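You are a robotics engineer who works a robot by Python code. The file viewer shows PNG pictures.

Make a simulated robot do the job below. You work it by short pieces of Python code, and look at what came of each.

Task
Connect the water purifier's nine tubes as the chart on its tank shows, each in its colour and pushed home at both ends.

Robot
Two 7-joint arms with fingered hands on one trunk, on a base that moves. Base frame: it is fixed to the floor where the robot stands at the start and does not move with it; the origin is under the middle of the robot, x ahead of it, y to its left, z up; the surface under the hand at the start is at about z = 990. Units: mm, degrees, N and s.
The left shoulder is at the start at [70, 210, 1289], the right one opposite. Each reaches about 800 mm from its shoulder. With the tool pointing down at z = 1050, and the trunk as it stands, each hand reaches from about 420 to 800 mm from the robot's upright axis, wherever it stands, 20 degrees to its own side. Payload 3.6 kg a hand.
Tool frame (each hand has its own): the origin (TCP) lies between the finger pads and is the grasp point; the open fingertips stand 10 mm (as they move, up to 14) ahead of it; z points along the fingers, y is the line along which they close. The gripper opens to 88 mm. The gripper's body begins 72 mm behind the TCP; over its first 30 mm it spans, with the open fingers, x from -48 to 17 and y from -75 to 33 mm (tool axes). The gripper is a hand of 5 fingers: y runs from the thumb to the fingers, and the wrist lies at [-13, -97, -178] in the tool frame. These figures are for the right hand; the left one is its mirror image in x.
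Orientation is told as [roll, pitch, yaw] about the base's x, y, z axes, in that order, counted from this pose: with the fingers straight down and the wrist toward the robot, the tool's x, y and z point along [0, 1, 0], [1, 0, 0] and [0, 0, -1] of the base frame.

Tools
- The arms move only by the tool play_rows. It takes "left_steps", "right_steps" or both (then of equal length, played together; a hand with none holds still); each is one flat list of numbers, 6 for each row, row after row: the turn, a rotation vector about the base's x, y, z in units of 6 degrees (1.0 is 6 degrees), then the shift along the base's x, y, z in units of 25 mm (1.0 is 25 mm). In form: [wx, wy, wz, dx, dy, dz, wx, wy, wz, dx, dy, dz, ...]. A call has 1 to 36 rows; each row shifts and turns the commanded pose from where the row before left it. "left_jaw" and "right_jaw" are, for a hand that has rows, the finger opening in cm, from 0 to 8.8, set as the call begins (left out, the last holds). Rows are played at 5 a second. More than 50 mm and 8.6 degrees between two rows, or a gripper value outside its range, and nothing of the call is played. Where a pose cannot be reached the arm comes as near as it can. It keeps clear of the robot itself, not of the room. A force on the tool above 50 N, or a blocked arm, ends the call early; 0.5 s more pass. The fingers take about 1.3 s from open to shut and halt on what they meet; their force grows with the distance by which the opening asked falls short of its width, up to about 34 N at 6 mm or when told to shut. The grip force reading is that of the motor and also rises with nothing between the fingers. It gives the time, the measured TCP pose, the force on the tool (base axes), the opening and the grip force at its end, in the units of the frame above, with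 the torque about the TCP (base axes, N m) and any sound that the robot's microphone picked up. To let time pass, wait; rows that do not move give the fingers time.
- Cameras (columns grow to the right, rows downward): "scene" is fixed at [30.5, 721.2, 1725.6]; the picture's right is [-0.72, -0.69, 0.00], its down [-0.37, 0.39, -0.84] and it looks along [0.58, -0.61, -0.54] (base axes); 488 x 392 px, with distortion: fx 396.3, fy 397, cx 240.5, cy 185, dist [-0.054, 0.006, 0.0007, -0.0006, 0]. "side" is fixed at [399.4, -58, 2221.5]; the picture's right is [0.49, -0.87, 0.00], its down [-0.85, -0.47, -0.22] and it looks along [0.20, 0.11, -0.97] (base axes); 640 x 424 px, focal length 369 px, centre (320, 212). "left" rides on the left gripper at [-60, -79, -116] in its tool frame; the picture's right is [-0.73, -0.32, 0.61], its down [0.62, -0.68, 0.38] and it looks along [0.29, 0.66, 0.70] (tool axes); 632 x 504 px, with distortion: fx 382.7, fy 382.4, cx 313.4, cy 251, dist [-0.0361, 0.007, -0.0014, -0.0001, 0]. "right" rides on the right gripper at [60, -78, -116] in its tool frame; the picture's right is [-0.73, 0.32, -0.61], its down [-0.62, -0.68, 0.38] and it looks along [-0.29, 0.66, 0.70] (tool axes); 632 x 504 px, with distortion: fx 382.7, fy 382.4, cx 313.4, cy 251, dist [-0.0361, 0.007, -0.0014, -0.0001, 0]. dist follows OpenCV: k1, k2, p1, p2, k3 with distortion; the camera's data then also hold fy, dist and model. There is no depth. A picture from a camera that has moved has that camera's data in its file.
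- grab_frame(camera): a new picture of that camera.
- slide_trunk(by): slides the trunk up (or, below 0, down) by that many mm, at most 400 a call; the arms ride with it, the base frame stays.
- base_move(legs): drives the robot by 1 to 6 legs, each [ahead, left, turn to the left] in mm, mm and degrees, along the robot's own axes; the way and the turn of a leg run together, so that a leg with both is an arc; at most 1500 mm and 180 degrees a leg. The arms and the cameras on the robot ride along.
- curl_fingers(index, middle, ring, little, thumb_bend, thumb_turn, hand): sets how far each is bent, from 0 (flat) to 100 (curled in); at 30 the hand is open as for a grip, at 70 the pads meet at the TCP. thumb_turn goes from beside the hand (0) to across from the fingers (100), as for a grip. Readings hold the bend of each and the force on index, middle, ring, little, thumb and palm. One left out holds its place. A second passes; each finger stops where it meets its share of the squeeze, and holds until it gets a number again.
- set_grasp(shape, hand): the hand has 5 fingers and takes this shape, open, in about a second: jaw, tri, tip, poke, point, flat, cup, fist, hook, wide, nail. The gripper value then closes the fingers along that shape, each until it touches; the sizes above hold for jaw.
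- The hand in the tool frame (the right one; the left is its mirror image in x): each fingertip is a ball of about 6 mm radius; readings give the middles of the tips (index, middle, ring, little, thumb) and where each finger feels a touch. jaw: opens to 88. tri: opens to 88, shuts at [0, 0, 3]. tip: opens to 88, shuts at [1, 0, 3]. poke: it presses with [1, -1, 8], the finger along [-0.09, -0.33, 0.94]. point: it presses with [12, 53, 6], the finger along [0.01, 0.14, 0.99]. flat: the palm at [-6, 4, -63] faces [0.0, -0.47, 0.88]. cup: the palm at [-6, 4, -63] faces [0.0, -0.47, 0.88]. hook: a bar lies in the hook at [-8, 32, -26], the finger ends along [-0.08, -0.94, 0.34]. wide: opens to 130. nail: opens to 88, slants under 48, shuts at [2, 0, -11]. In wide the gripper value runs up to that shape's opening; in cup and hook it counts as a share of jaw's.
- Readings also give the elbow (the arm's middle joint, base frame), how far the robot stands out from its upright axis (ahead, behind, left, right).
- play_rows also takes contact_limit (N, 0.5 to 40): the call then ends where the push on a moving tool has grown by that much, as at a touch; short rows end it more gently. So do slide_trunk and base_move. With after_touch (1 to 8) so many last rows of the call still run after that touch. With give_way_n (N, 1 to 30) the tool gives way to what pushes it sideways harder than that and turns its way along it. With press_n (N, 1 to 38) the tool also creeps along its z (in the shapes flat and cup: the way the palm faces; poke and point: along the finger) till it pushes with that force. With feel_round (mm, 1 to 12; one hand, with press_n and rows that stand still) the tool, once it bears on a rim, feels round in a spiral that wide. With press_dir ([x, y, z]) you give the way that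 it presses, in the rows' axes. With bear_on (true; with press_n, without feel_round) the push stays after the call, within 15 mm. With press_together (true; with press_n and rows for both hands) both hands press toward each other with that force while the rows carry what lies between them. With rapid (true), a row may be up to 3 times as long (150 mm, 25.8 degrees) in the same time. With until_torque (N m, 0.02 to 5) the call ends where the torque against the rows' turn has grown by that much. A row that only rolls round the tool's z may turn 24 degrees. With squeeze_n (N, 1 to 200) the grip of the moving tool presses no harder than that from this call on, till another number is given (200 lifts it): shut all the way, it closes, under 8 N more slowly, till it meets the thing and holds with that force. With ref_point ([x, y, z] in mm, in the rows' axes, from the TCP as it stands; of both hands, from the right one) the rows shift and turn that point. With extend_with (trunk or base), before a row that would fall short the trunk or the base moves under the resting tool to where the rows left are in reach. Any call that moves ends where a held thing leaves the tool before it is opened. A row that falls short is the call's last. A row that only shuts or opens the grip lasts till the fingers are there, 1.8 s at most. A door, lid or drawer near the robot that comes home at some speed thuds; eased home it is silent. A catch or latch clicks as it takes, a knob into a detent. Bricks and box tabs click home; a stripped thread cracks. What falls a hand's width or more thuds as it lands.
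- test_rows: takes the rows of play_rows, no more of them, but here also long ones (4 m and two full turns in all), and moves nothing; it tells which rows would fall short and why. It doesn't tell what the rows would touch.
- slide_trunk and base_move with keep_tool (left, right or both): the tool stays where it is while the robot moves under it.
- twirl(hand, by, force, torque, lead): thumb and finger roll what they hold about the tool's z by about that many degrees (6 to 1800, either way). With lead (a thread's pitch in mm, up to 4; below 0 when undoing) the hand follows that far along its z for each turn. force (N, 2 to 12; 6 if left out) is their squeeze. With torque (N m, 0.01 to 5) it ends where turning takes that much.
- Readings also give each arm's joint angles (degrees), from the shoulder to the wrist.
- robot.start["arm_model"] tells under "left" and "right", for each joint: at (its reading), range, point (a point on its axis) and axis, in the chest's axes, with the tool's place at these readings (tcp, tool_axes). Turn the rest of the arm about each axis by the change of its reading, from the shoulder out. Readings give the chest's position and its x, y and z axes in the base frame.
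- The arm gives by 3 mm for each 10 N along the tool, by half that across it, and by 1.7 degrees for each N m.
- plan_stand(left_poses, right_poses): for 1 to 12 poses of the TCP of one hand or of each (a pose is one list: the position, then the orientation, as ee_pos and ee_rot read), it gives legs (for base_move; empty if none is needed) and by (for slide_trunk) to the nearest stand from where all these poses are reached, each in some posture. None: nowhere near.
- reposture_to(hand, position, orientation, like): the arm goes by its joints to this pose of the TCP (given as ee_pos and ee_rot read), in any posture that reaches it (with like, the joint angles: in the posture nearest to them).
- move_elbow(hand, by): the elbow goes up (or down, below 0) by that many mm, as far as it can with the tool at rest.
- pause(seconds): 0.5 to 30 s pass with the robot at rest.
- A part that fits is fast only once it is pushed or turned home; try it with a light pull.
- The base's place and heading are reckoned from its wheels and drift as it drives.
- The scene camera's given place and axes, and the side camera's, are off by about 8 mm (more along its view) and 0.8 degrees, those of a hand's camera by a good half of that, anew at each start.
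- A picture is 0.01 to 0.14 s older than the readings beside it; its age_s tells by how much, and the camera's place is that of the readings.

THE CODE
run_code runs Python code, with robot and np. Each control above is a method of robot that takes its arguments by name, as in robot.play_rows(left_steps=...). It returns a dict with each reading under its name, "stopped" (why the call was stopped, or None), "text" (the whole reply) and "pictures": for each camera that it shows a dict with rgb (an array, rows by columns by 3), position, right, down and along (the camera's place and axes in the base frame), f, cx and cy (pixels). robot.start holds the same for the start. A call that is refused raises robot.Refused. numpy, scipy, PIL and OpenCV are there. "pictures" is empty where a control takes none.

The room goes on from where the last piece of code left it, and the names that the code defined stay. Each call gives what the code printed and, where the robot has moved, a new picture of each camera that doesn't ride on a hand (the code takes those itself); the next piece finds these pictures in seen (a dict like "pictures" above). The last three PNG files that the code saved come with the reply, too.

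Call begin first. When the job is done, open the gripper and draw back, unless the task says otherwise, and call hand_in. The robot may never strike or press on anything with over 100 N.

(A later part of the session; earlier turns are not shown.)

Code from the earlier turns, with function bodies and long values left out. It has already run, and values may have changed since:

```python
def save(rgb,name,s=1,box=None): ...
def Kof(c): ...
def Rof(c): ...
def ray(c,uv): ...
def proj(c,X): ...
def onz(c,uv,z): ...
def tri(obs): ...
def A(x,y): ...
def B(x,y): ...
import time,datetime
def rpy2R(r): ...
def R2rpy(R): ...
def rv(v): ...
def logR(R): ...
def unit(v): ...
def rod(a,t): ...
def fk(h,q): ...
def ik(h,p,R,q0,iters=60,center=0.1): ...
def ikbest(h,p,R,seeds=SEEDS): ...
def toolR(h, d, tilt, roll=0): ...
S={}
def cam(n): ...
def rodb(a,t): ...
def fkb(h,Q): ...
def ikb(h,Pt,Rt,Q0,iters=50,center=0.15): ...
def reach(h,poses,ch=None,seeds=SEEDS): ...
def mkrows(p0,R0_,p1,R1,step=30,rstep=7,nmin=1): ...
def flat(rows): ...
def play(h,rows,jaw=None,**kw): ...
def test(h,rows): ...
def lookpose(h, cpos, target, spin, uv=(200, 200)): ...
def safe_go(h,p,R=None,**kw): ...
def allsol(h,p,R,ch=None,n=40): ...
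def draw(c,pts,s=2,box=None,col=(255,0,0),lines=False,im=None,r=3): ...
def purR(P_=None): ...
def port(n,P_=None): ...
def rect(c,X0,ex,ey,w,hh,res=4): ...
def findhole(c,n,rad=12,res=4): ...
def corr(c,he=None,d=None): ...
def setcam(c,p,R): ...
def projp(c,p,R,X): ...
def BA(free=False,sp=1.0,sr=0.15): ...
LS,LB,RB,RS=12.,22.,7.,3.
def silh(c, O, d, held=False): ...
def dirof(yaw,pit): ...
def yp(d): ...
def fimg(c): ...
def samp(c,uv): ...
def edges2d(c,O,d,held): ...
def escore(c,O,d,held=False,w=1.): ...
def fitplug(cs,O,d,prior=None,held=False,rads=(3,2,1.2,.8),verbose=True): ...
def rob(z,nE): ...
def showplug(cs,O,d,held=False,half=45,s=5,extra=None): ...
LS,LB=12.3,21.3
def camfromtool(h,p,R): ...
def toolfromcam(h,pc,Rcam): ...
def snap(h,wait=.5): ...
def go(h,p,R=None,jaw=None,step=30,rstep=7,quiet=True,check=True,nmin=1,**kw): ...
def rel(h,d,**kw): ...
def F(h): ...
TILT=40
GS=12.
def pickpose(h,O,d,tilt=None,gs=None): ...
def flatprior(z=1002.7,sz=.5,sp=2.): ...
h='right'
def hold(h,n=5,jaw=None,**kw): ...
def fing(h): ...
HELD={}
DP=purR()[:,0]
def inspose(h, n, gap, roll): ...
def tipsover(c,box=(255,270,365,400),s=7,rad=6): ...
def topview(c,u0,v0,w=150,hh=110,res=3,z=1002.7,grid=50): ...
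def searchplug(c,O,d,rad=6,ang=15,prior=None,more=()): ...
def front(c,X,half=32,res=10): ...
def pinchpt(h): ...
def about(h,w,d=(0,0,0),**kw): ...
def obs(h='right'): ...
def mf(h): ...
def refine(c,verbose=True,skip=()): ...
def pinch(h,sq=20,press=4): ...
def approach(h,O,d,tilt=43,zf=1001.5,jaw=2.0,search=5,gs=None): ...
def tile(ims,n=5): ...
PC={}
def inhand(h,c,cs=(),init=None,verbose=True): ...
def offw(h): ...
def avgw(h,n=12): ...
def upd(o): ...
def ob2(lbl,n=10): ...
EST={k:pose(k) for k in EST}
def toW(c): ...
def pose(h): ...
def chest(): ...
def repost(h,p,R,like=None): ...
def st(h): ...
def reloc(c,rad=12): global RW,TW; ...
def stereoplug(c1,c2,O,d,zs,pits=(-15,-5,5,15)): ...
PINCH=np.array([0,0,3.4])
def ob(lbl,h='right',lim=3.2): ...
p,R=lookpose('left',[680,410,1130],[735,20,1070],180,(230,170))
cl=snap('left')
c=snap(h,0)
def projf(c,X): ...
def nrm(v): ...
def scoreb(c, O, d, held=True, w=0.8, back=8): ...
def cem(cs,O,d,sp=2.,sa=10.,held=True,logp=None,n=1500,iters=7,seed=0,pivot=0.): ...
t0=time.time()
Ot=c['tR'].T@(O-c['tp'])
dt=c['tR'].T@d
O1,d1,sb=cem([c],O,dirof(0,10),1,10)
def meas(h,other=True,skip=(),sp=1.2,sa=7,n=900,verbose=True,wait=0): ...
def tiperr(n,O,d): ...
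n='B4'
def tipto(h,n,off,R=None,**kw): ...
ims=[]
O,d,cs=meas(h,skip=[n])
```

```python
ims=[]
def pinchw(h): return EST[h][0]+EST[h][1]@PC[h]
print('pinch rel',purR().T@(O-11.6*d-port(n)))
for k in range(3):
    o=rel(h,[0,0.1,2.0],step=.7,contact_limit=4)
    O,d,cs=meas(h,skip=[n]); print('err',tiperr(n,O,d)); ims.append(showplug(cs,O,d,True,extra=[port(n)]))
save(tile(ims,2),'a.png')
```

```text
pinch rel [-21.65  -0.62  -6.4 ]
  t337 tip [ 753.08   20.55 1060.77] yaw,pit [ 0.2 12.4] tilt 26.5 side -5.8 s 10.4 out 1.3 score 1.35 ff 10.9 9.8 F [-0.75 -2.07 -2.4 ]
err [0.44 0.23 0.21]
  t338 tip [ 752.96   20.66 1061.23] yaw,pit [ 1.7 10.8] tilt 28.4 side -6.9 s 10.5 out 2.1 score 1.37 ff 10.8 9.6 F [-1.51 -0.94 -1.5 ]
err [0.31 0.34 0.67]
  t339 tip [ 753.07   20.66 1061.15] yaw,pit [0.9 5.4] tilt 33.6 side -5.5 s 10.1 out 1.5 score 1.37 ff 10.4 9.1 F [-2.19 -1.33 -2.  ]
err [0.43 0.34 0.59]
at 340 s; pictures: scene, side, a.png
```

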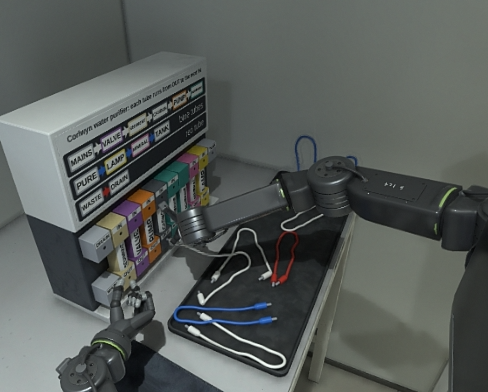

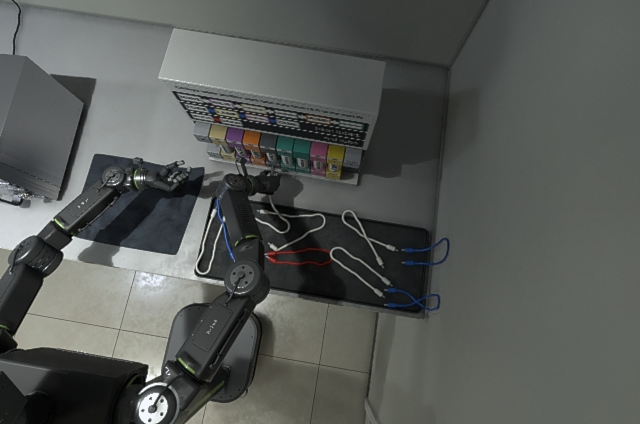

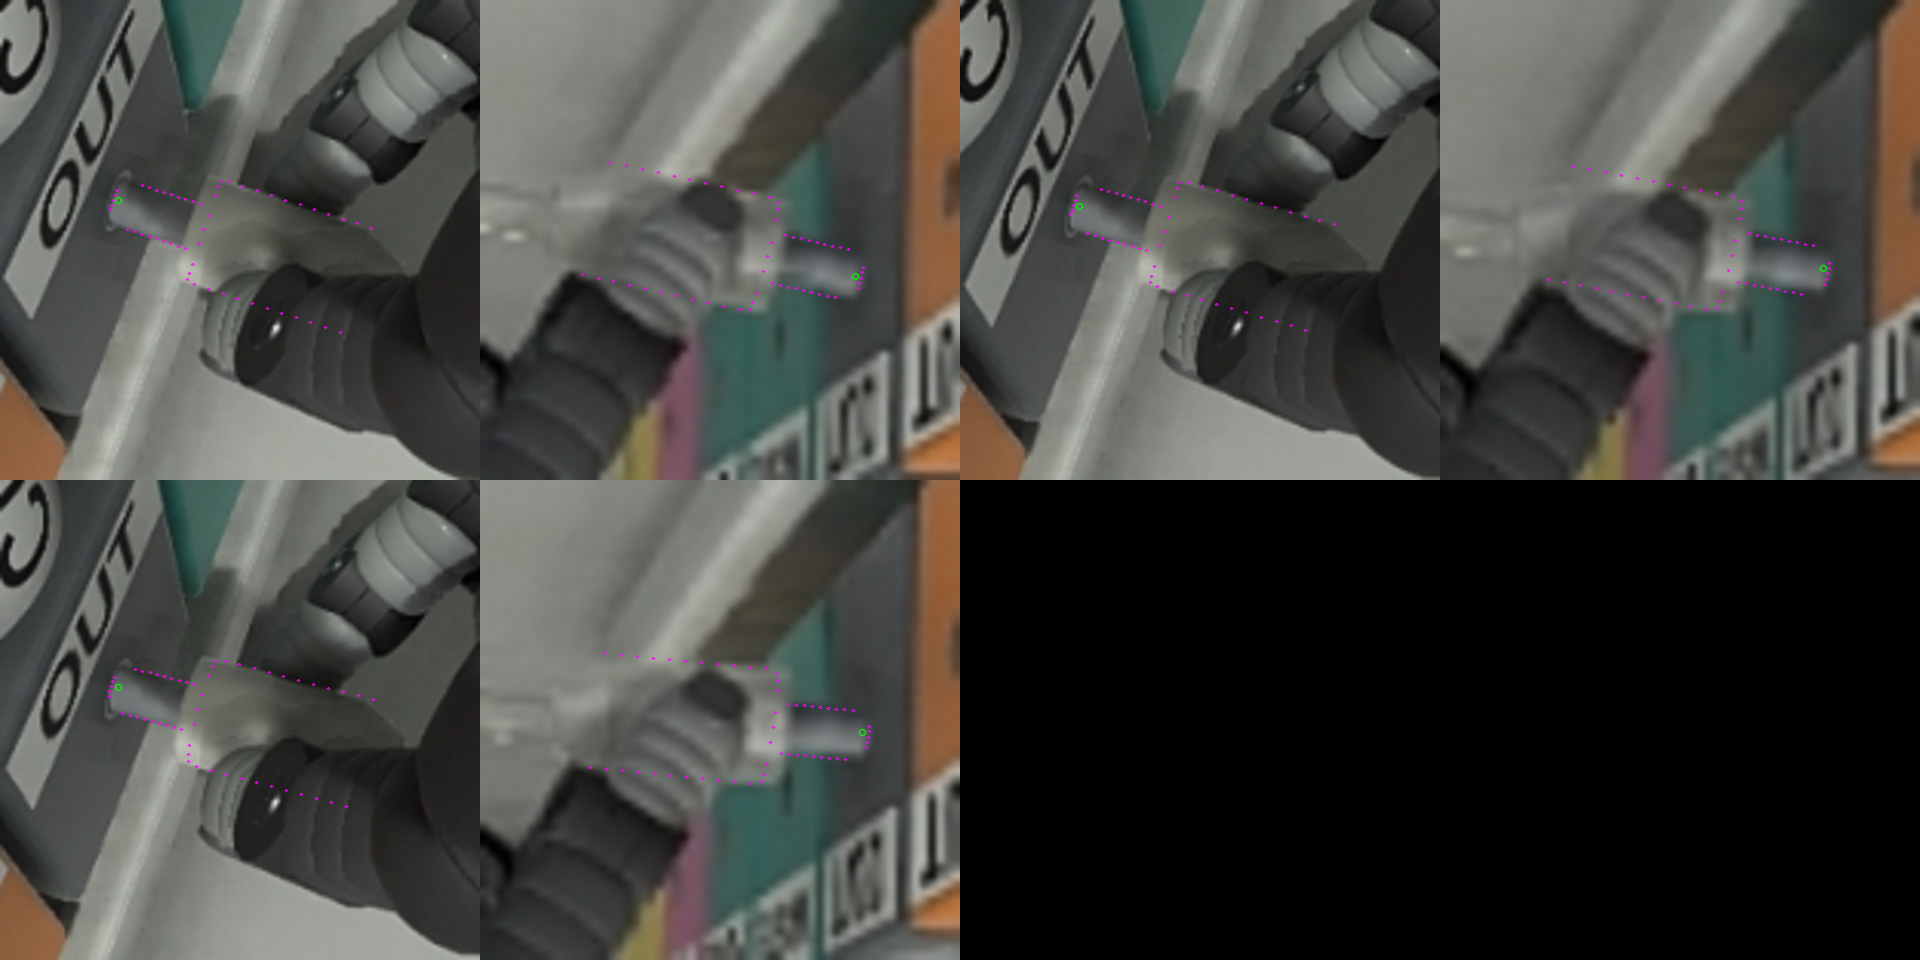

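```python
ims=[]
rel(h,[1,-.4,1.2],step=.7)
for k in range(5):
    o=rel(h,DP*2.5,step=.8,contact_limit=7)
    print(k,F(h),S[h+'_finger forces'],S.get(h+'_touch'))
    cs=[snap(h,0),snap('left',0)]; 
    for c in cs: refine(c,False,[n])
    ims.append(showplug(cs,port(n),DP,True))
    if o['stopped'] or 'heard' in o: break
save(tile(ims,2),'a.png')
```

```text
0 [-4.99 -0.85 -2.4 ] [10.8, 0.0, 0.0, 0.0, 9.2, 0.0] [[-0.3, 6.6, 4.0], None, None, None, [0.0, -9.2, 3.0]]
1 [-4.46 -1.14 -1.9 ] [10.6, 0.0, 0.0, 0.1, 9.4, 0.1] [[0.4, 6.6, 4.5], None, None, None, [-0.5, -7.8, 3.5]]
2 [-2.77 -2.93  2.5 ] [9.7, 0.0, 0.0, 0.0, 7.2, 0.0] [[6.4, 5.6, 8.6], None, None, None, [-1.2, -5.8, 3.2]]
STOPPED: stopped in row 1 (right hand): the force on the tool changed by as much as was asked; the 
3 [ 0.51 -0.93  3.1 ] [4.1, 0.1, 0.1, 0.0, 1.7, 0.0] [[-1.5, 4.0, 6.9], None, None, None, [-1.7, -3.7, 4.7]]
at 345 s; pictures: scene, side, a.png
```

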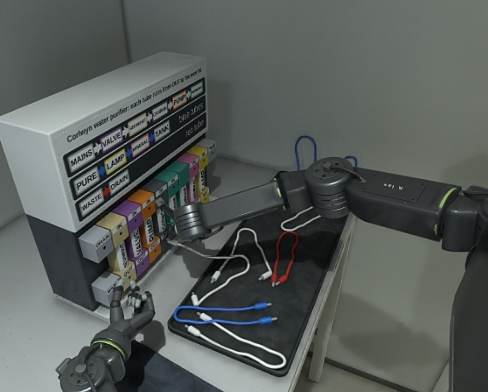

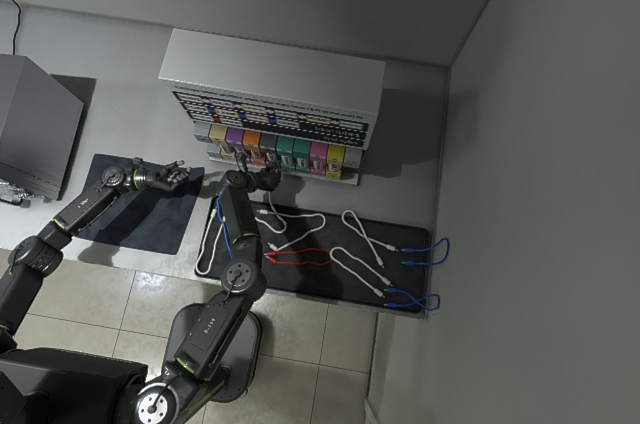

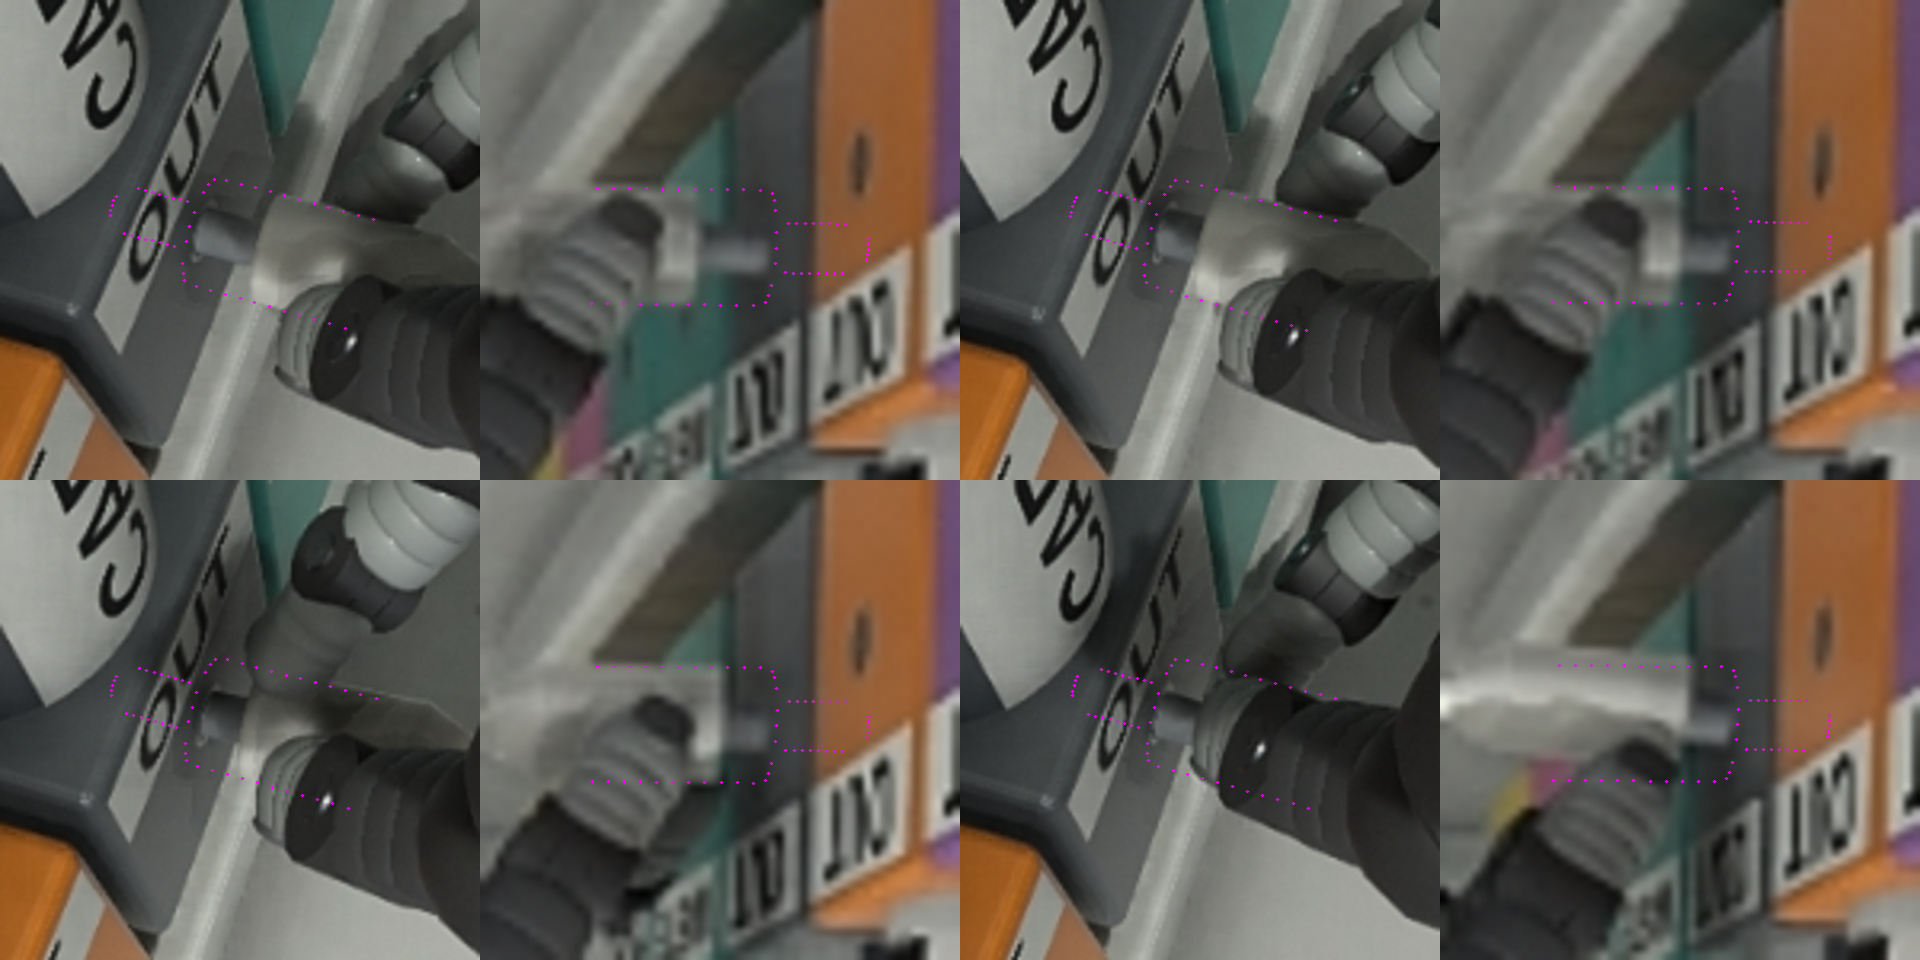

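```python
hold(h,3,jaw=2.2)
R=toolR(h,DP,38,8)
go(h,port(n)-DP*45+[0,0,8]-R@PINCH,R,step=6)
cs=[snap(h),snap('left',0)]
for c in cs: refine(c,True,[n])
def lp(O,D): 
    t=O-((O-port(n))@DP/(D@DP))[:,None]*D-port(n); return -.02*(t**2).sum(1)
O,d,sb=cem(cs,port(n)-DP*6,dirof(-1.4,3),1.5,4,held=False,logp=lp)
print(purR().T@(O-port(n)),yp(d),sb)
save(showplug(cs,O,d),'a.png')
```

```text
refine ['B3', 'B5', 'B6', 'B7'] [ 0.5   0.01  0.41 -0.01 -0.01  0.03] res 0.15
refine ['T0', 'T1', 'T2', 'B0', 'B1'] [-0.22 -0.81 -0.3  -0.02  0.03  0.  ] res 0.07
[-6.01 -0.3  -1.08] (np.float64(-0.5652770281731659), np.float64(3.5583656932492747)) 1.9672600625781442
at 349 s; pictures: scene, side, a.png
```

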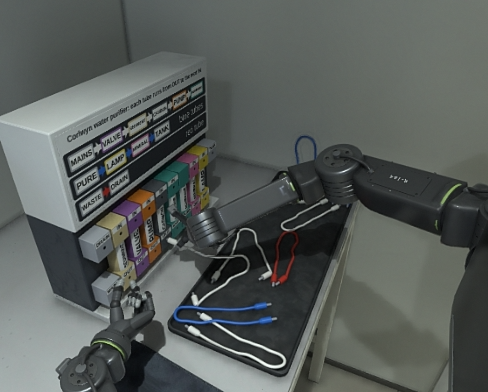

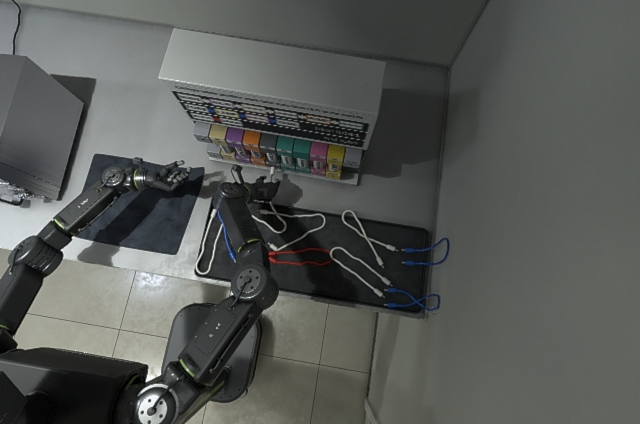

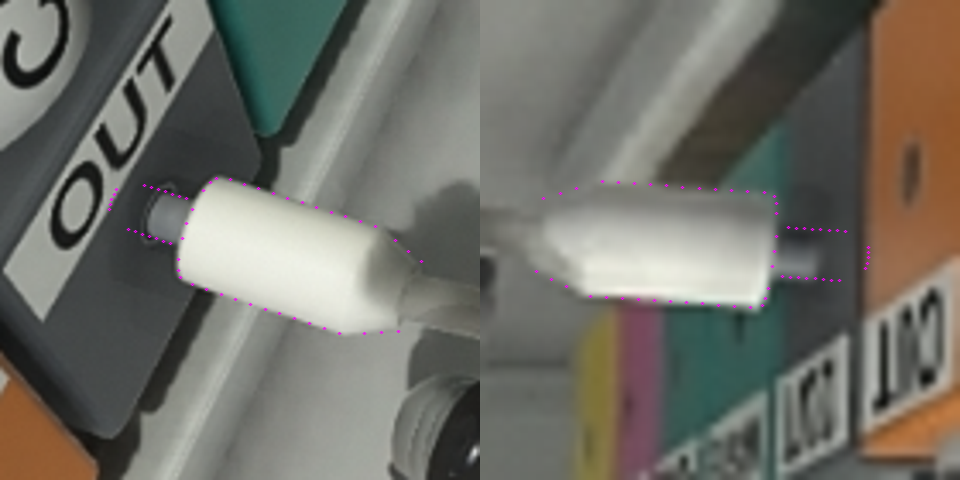

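```python
ims=[]
X=O-33*d
go(h,X-R@PINCH,R,step=4)
hold(h,5,jaw=0.4,squeeze_n=200); fing(h); print(S.get(h+'_touch'))
def two(n):
    cs=[snap(h,0),snap('left',0)]
    for c in cs: refine(c,False,[n])
    return cs
cs=two(n); ims.append(showplug(cs,port(n)-DP*8,DP))
for k in range(5):
    o=rel(h,DP*3+[0,0,.6 if k<4 else 0],step=1,contact_limit=12)
    print(k,F(h),S[h+'_finger forces'],S.get(h+'_touch'),S[h+'_fingertips'][0],S[h+'_fingertips'][4])
    cs=two(n); ims.append(showplug(cs,port(n)-DP*8,DP))
    if o['stopped'] or 'heard' in o: break
save(tile(ims,2),'a.png')
```

```text
open 1.7 grip 1.8 ff [0.1, 0.0, 0.0, 0.0, 0.0, 0.0] tips [1.0, 6.7, 3.1] [-0.7, -10.0, 2.5] F [-1.2  -0.95  0.7 ]
None
0 [-3.66 -0.69 -0.1 ] [0.8, 0.0, 0.2, 0.1, 0.2, 0.2] [[2.2, 3.3, 6.2], None, None, None, None] [0.9, 7.3, 4.0] [-1.6, -8.8, 1.3]
1 [-5.97 -0.91  0.7 ] [2.3, 0.0, 0.0, 0.1, 1.5, 0.1] [[1.2, 3.8, 5.4], None, None, None, [0.3, -4.6, 6.2]] [1.0, 8.2, 3.5] [-3.5, -7.4, 3.1]
2 [-8.42 -0.03 -1.2 ] [4.0, 0.1, 0.1, 0.1, 2.8, 0.0] [[2.3, 5.0, 6.2], None, None, None, [-1.7, -5.4, 4.7]] [1.0, 8.2, 3.5] [-3.3, -8.5, 2.3]
3 [-11.16  -0.84  -0.4 ] [5.7, 0.0, 0.0, 0.0, 3.4, 0.0] [[0.7, 5.9, 6.2], None, None, None, [-4.2, -3.7, 5.8]] [1.2, 8.7, 5.0] [-4.8, -8.9, 1.3]
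4 [-10.59   0.44   2.4 ] [4.2, 0.0, 0.0, 0.0, 5.9, 0.0] [[-0.2, 6.3, 6.3], None, None, None, [-4.5, -5.8, 4.1]] [1.2, 8.7, 5.0] [-6.5, -9.9, 2.0]
at 359 s; pictures: scene, side, a.png
```

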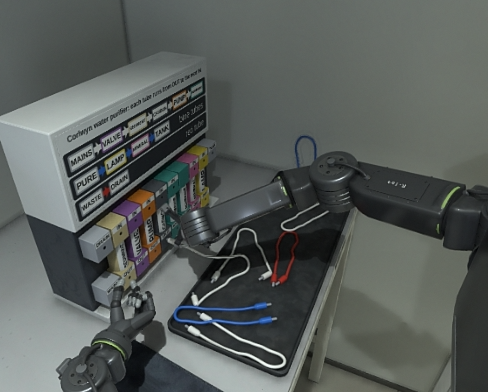

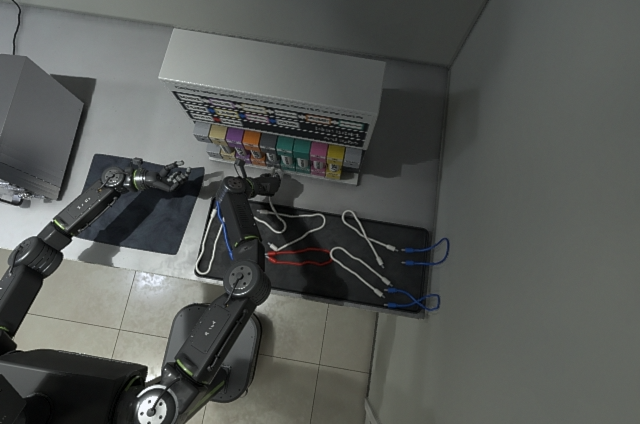

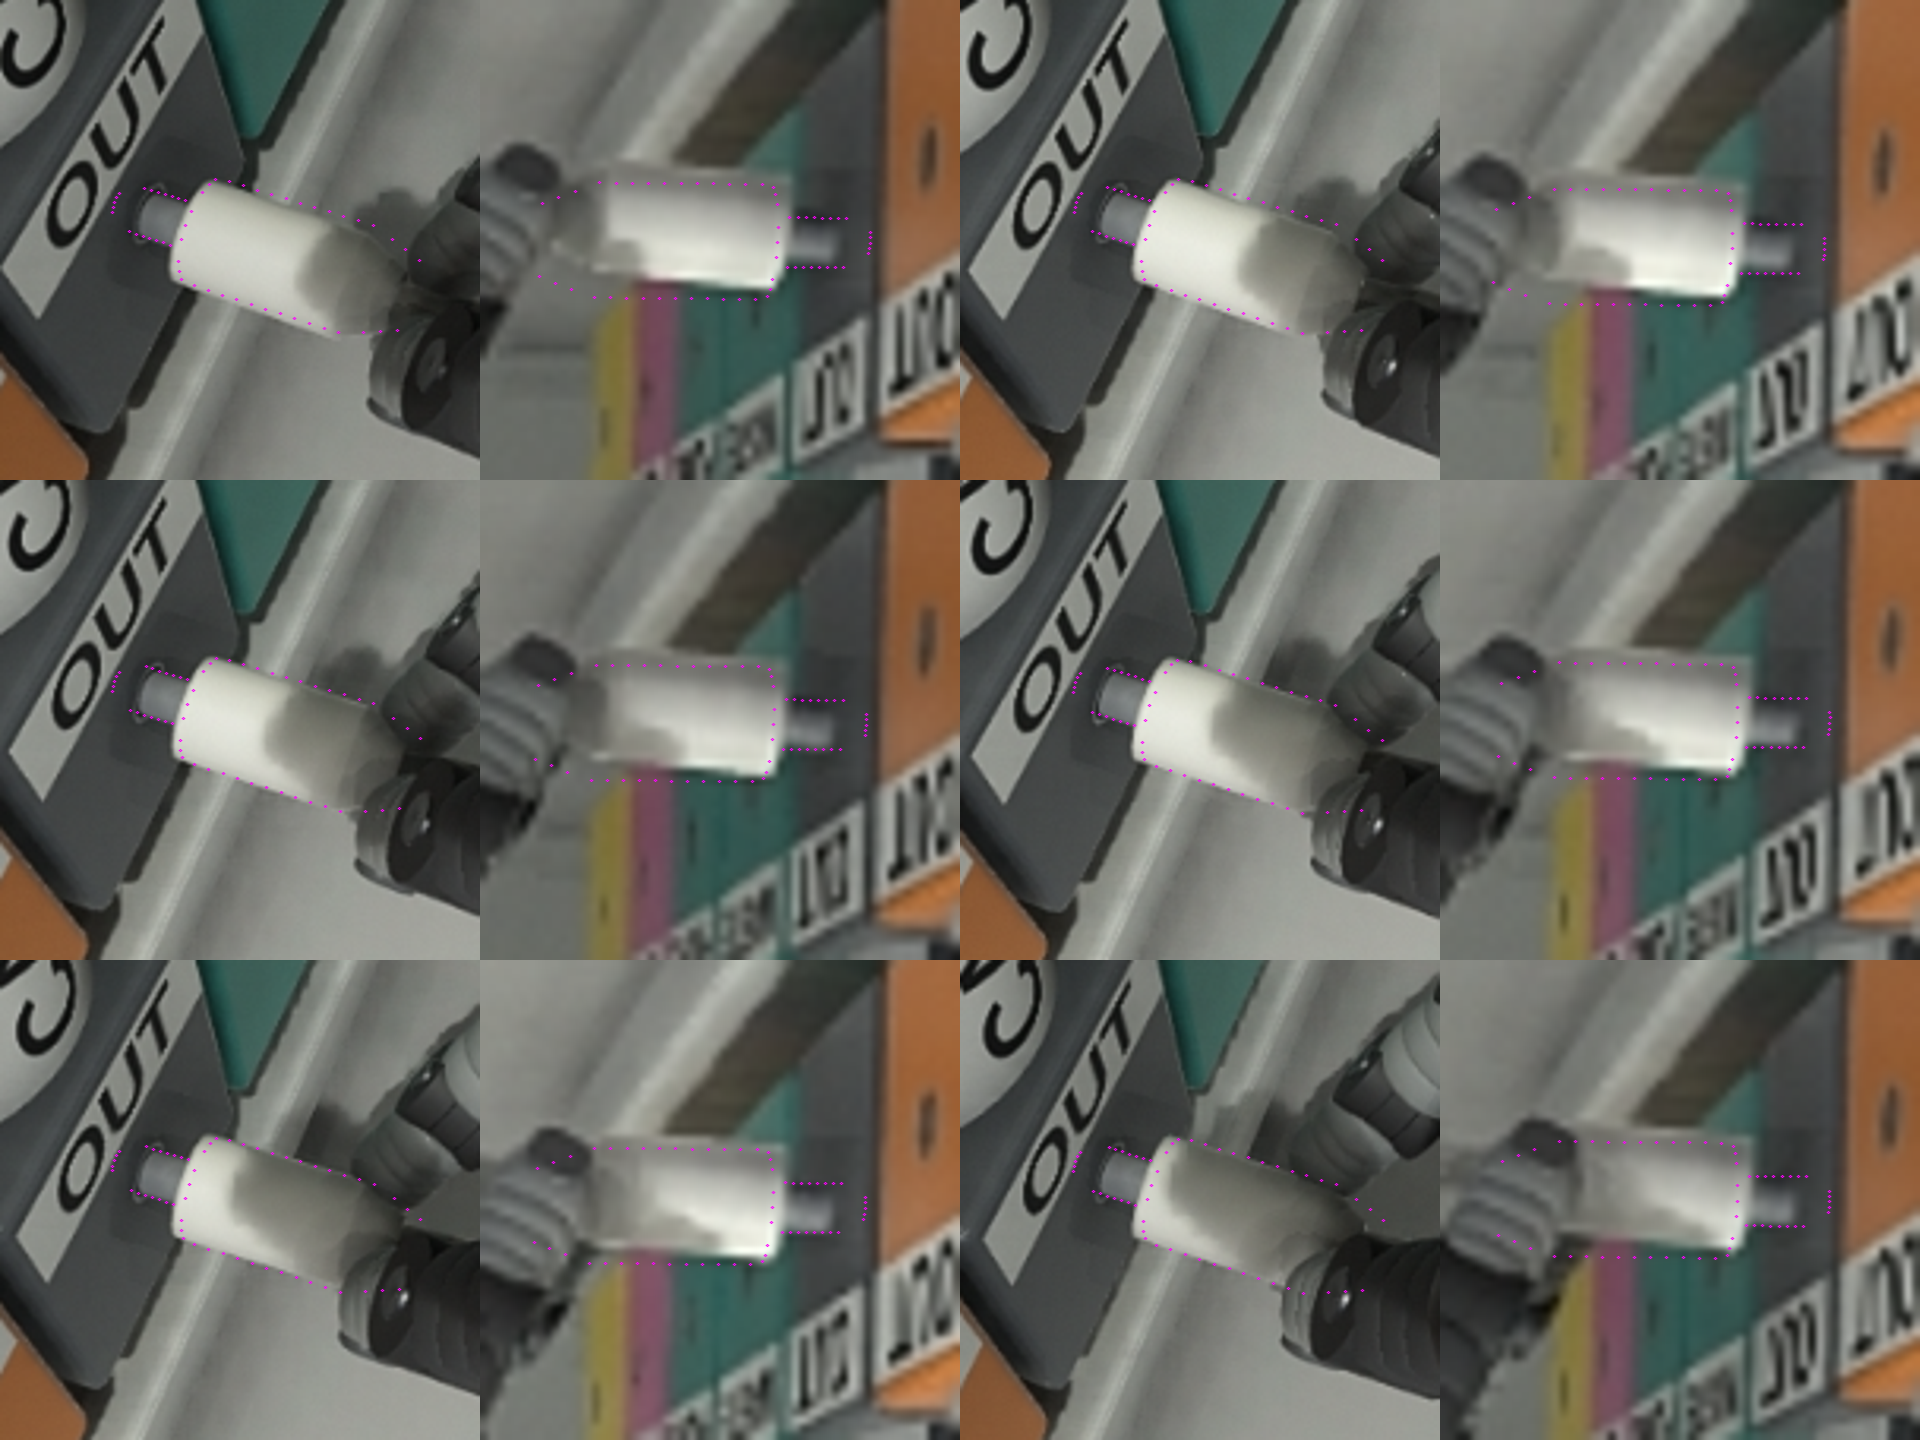

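```python
ims=[]
rel(h,-DP*14,step=3,jaw=1.4)
cs=two(n)
O,d,sb=cem(cs,port(n)-DP*6,dirof(-1.4,3),1.5,4,held=False,logp=lp); print(purR().T@(O-port(n)),yp(d),sb)
R=toolR(h,DP,52,8)
X=O-31*d
go(h,X-R@PINCH,R,step=4,rstep=3)
cs=two(n); save(front(cs[1],X-DP*20,70,6),'b.png')
O,d,sb=cem(cs,O,d,1,3,held=False,logp=lp); print(purR().T@(O-port(n)),yp(d),sb,F(h),S[h+'_finger forces'])
go(h,O-30*d-R@PINCH,R)
hold(h,4,jaw=0,squeeze_n=200); fing(h); print(S.get(h+'_touch'))
cs=two(n); ims.append(showplug(cs,port(n)-DP*6,DP))
for k in range(5):
    o=rel(h,DP*3,step=1,contact_limit=12)
    print(k,F(h),S[h+'_finger forces'],S.get(h+'_touch'),S[h+'_fingertips'][0],S[h+'_fingertips'][4])
    cs=two(n); ims.append(showplug(cs,port(n)-DP*6,DP))
    if o['stopped'] or 'heard' in o: break
save(tile(ims,2),'a.png')
```

```text
go right err [ 3.66  0.6  -1.8 ] rot [ 0.02 -0.25  0.14] q [  82.   30. -108.   65. -136.   69.  -18.]
[-6.27 -0.25 -0.79] (np.float64(-0.37210434015148125), np.float64(1.638882770437762)) 1.808709002991032
[-6.01 -0.3  -0.67] (np.float64(-1.647978027810075), np.float64(2.6394683269115142)) 1.847987621985739 [-0.27 -0.75 -0.9 ] [0.1, 0.1, 0.0, 0.0, 0.0, 0.1]
open 0.0 grip 5.2 ff [1.6, 0.0, 0.1, 0.0, 1.0, 0.0] tips [1.2, 7.4, 5.1] [-0.1, -7.3, 4.1] F [-2.55 -0.88  0.7 ]
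[[2.9, 4.1, 7.3], None, None, None, [1.9, -4.1, 7.1]]
0 [-9.02 -0.23 -0.2 ] [3.0, 0.1, 0.0, 0.0, 2.3, 0.1] [[2.1, 3.1, 7.6], None, None, None, [2.5, -4.3, 6.0]] [1.2, 7.4, 5.1] [-0.1, -7.3, 4.1]
1 [-11.59   0.6   -0.5 ] [5.1, 0.0, 0.0, 0.1, 3.4, 0.1] [[0.6, 5.3, 5.8], None, None, None, [0.6, -2.5, 6.1]] [1.5, 7.4, 4.9] [-0.5, -6.8, 3.1]
2 [-15.22   0.     0.  ] [7.1, 0.0, 0.0, 0.0, 4.7, 0.1] [[1.5, 5.4, 6.0], None, None, None, [-0.5, -4.0, 5.8]] [1.5, 7.4, 4.9] [-2.6, -7.2, 3.3]
3 [-19.19   0.49   2.1 ] [9.7, 0.1, 0.1, 0.0, 6.9, 0.0] [[1.0, 5.3, 5.2], None, None, None, [-0.8, -3.9, 5.4]] [1.5, 7.4, 4.9] [-3.3, -7.2, 3.1]
4 [-22.46  -0.03   0.9 ] [11.7, 0.0, 0.0, 0.0, 8.0, 0.1] [[0.5, 5.8, 5.5], None, None, None, [-1.8, -3.3, 5.4]] [0.1, 8.6, 4.8] [-3.9, -5.7, 3.3]
at 370 s; pictures: scene, side, b.png, a.png
```

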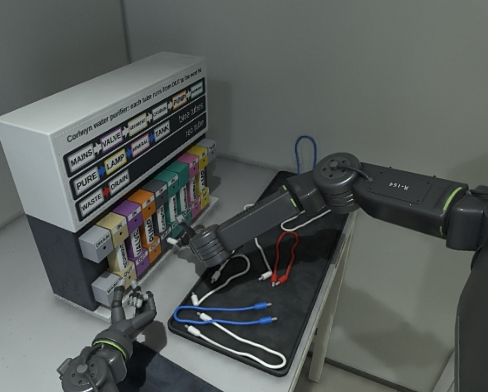

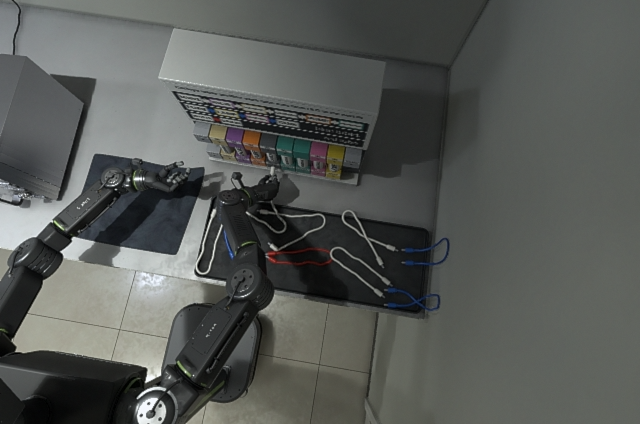

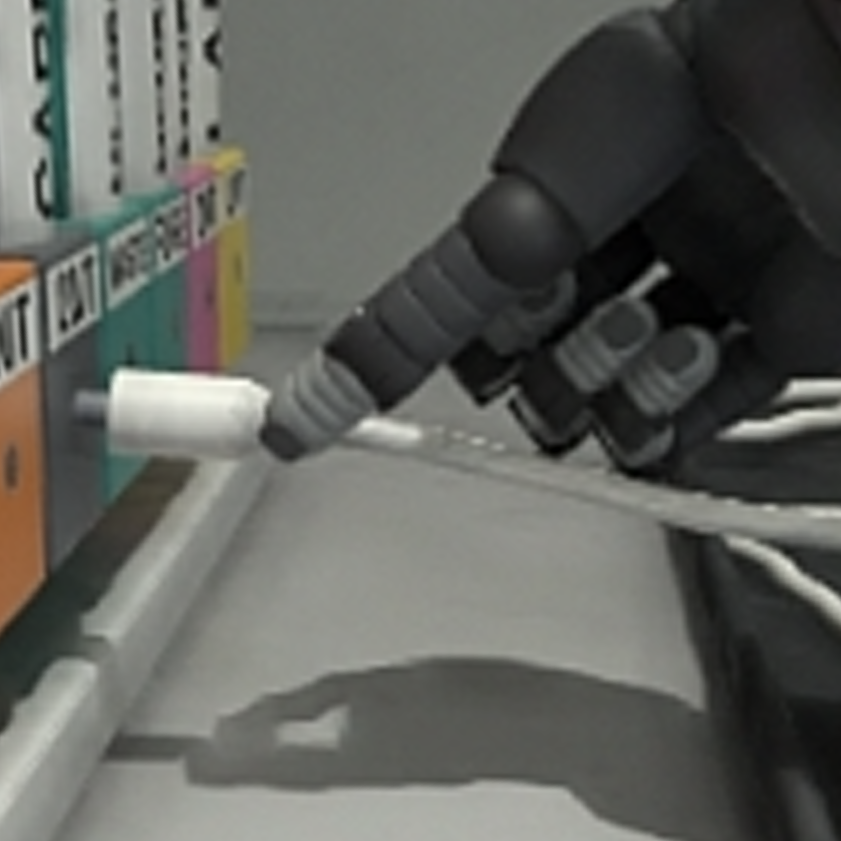

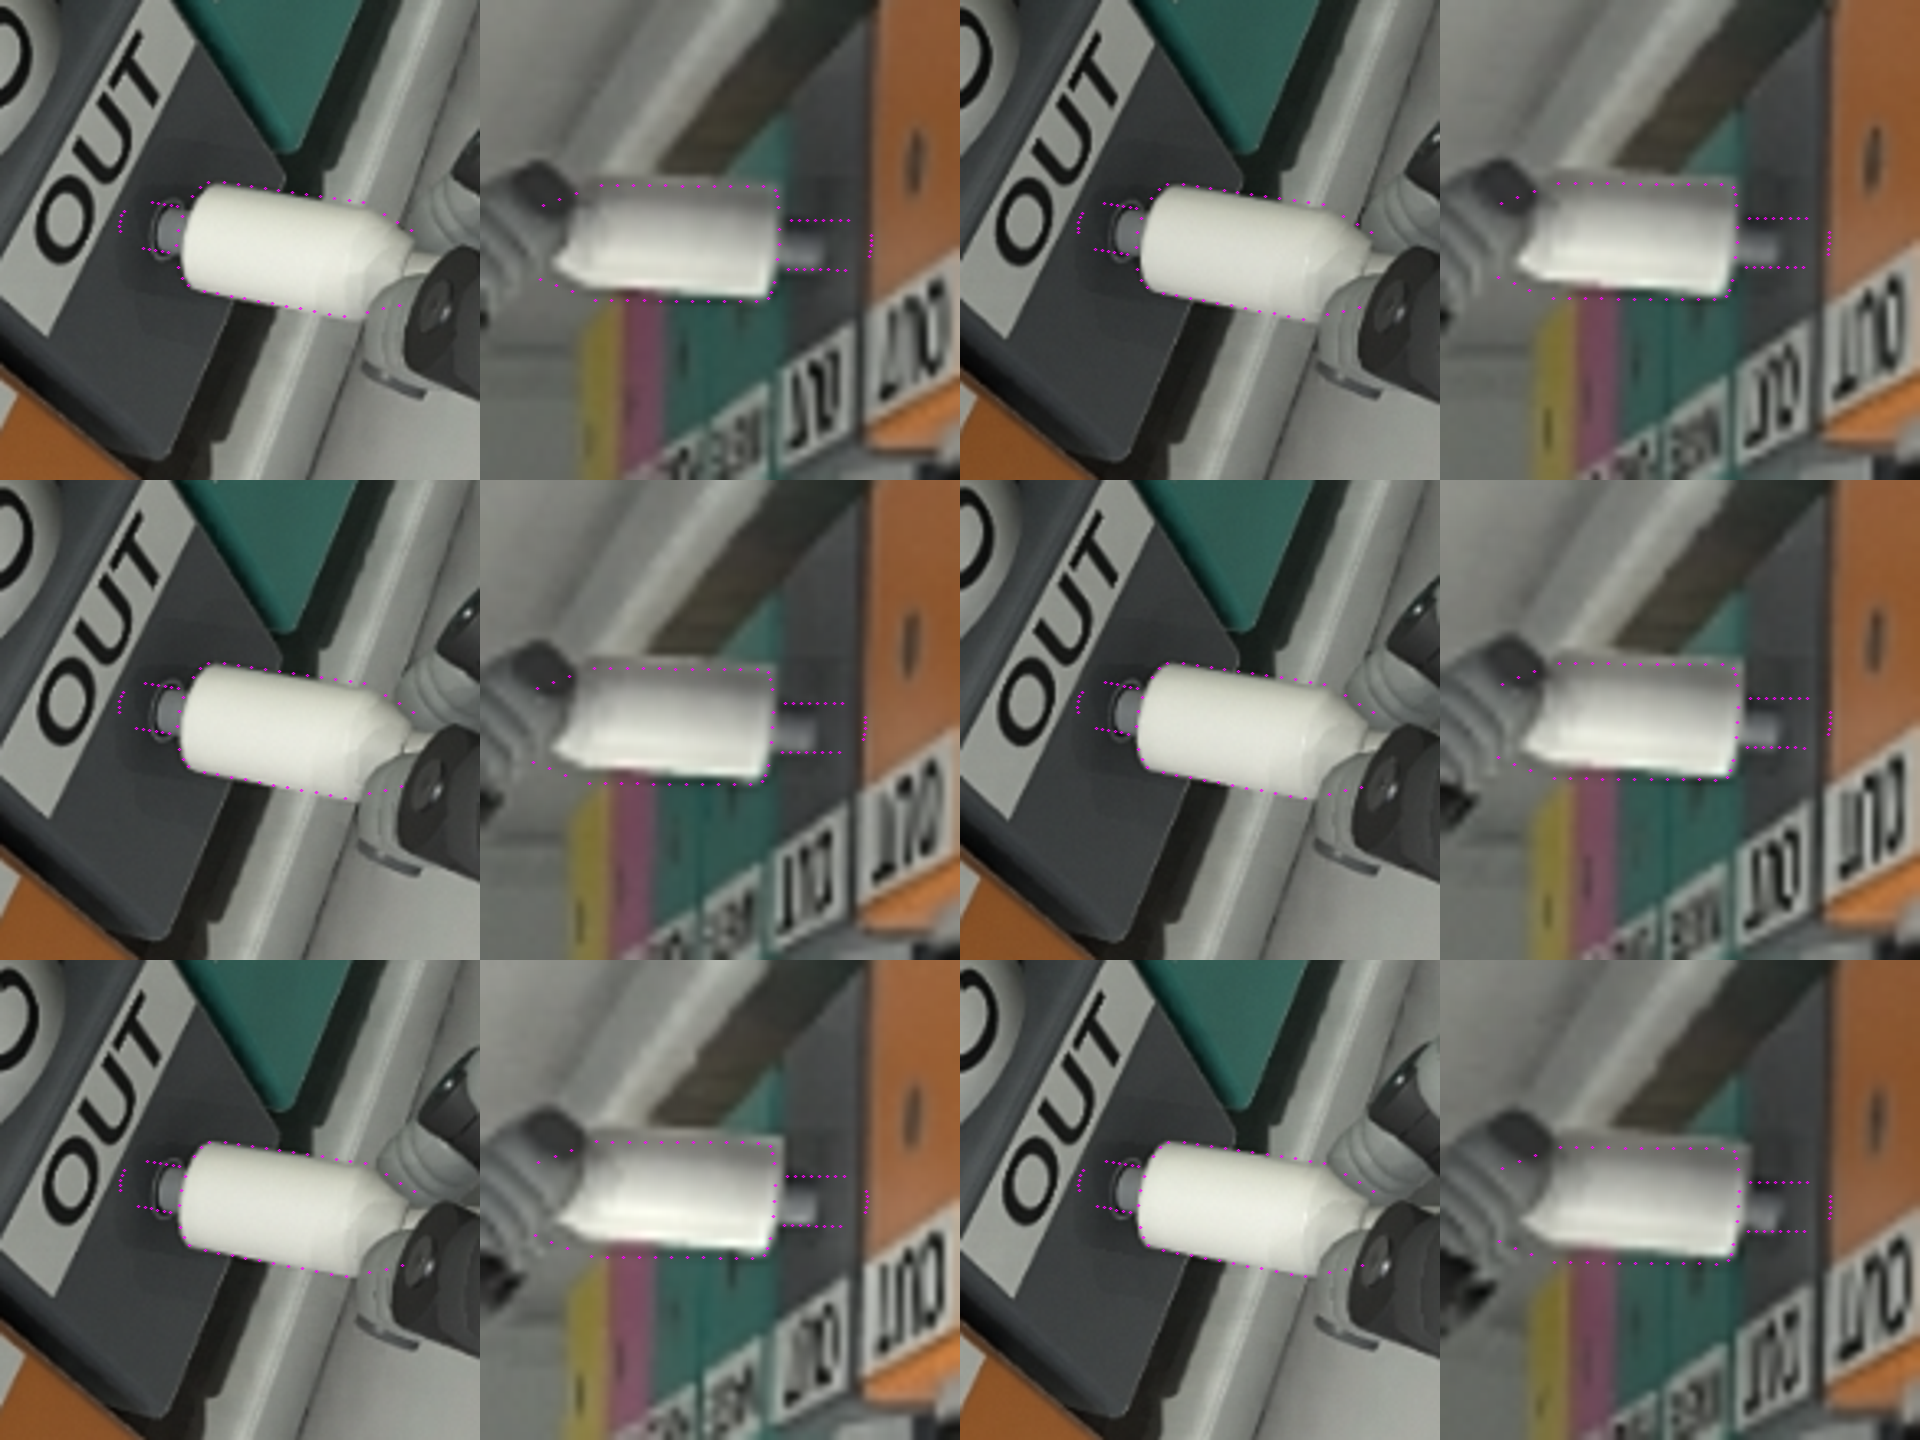

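```python
ims=[]
rel(h,-DP*16,step=3); hold(h,3,jaw=2.2)
cs=two(n)
O,d,sb=cem(cs,port(n)-DP*6,dirof(-1.4,3),1.5,4,held=False,logp=lp); print(purR().T@(O-port(n)),yp(d),sb)
R=toolR(h,DP,45,8)
go(h,O-9*d-R@PINCH,R,step=4,rstep=3)
cs=two(n); O,d,sb=cem(cs,O,d,1,3,held=True,logp=lp); go(h,O-9*d-R@PINCH,R)
hold(h,5,jaw=0,squeeze_n=14); fing(h); print(S.get(h+'_touch'))
for k in range(5):
    o=rel(h,-DP*1.5,step=.75)
    hold(h,2); print(k,mf(h),S[h+'_finger forces'],S.get(h+'_touch'))
    cs=two(n); ims.append(showplug(cs,port(n)-DP*6,DP))
    if o['stopped'] or 'heard' in o: break
save(tile(ims,2),'a.png')
```

```text
go right err [12.82 -0.1  -0.76] rot [ 0.08 -0.43  0.27] q [  81.   31. -113.   70. -150.   68.    3.]
[-5.04 -0.07  0.08] (np.float64(-1.7377349488239129), np.float64(5.03329044444486)) 1.8343205426370757
go right err [-3.64  1.38 -1.33] rot [-0.29  0.22  0.06] q [  82.   26. -112.   60. -140.   65.  -11.]
open 7.4 grip 14.1 ff [13.5, 0.0, 0.0, 0.0, 12.9, 0.0] tips [1.1, 10.3, 2.7] [0.3, -9.9, 2.1] F [-0.24 -0.66  1.1 ]
[[-0.2, 6.7, 4.0], None, None, None, [-0.2, -7.4, 2.8]]
0 [ 1.21 -0.5   1.03] [13.0, 0.0, 0.0, 0.0, 13.2, 0.1] [[0.4, 6.4, 3.4], None, None, None, [-0.7, -7.0, 2.7]]
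1 [ 5.08 -0.4   1.32] [13.2, 0.1, 0.0, 0.0, 12.7, 0.0] [[-0.1, 7.0, 3.9], None, None, None, [-0.1, -6.7, 2.7]]
2 [ 6.87 -0.75  1.14] [12.8, 0.0, 0.1, 0.0, 12.3, 0.0] [[0.1, 6.8, 3.6], None, None, None, [0.8, -7.7, 4.1]]
3 [-0.76  0.13  0.  ] [5.6, 0.0, 0.0, 0.0, 6.2, 0.1] [[-0.4, 7.2, 3.8], None, None, None, [-2.4, -7.2, 2.9]]
4 [0.22 0.2  0.03] [6.6, 0.1, 0.0, 0.0, 6.6, 0.0] [[-0.4, 7.7, 4.1], None, None, None, [-0.3, -7.3, 3.4]]
at 390 s; pictures: scene, side, a.png
```

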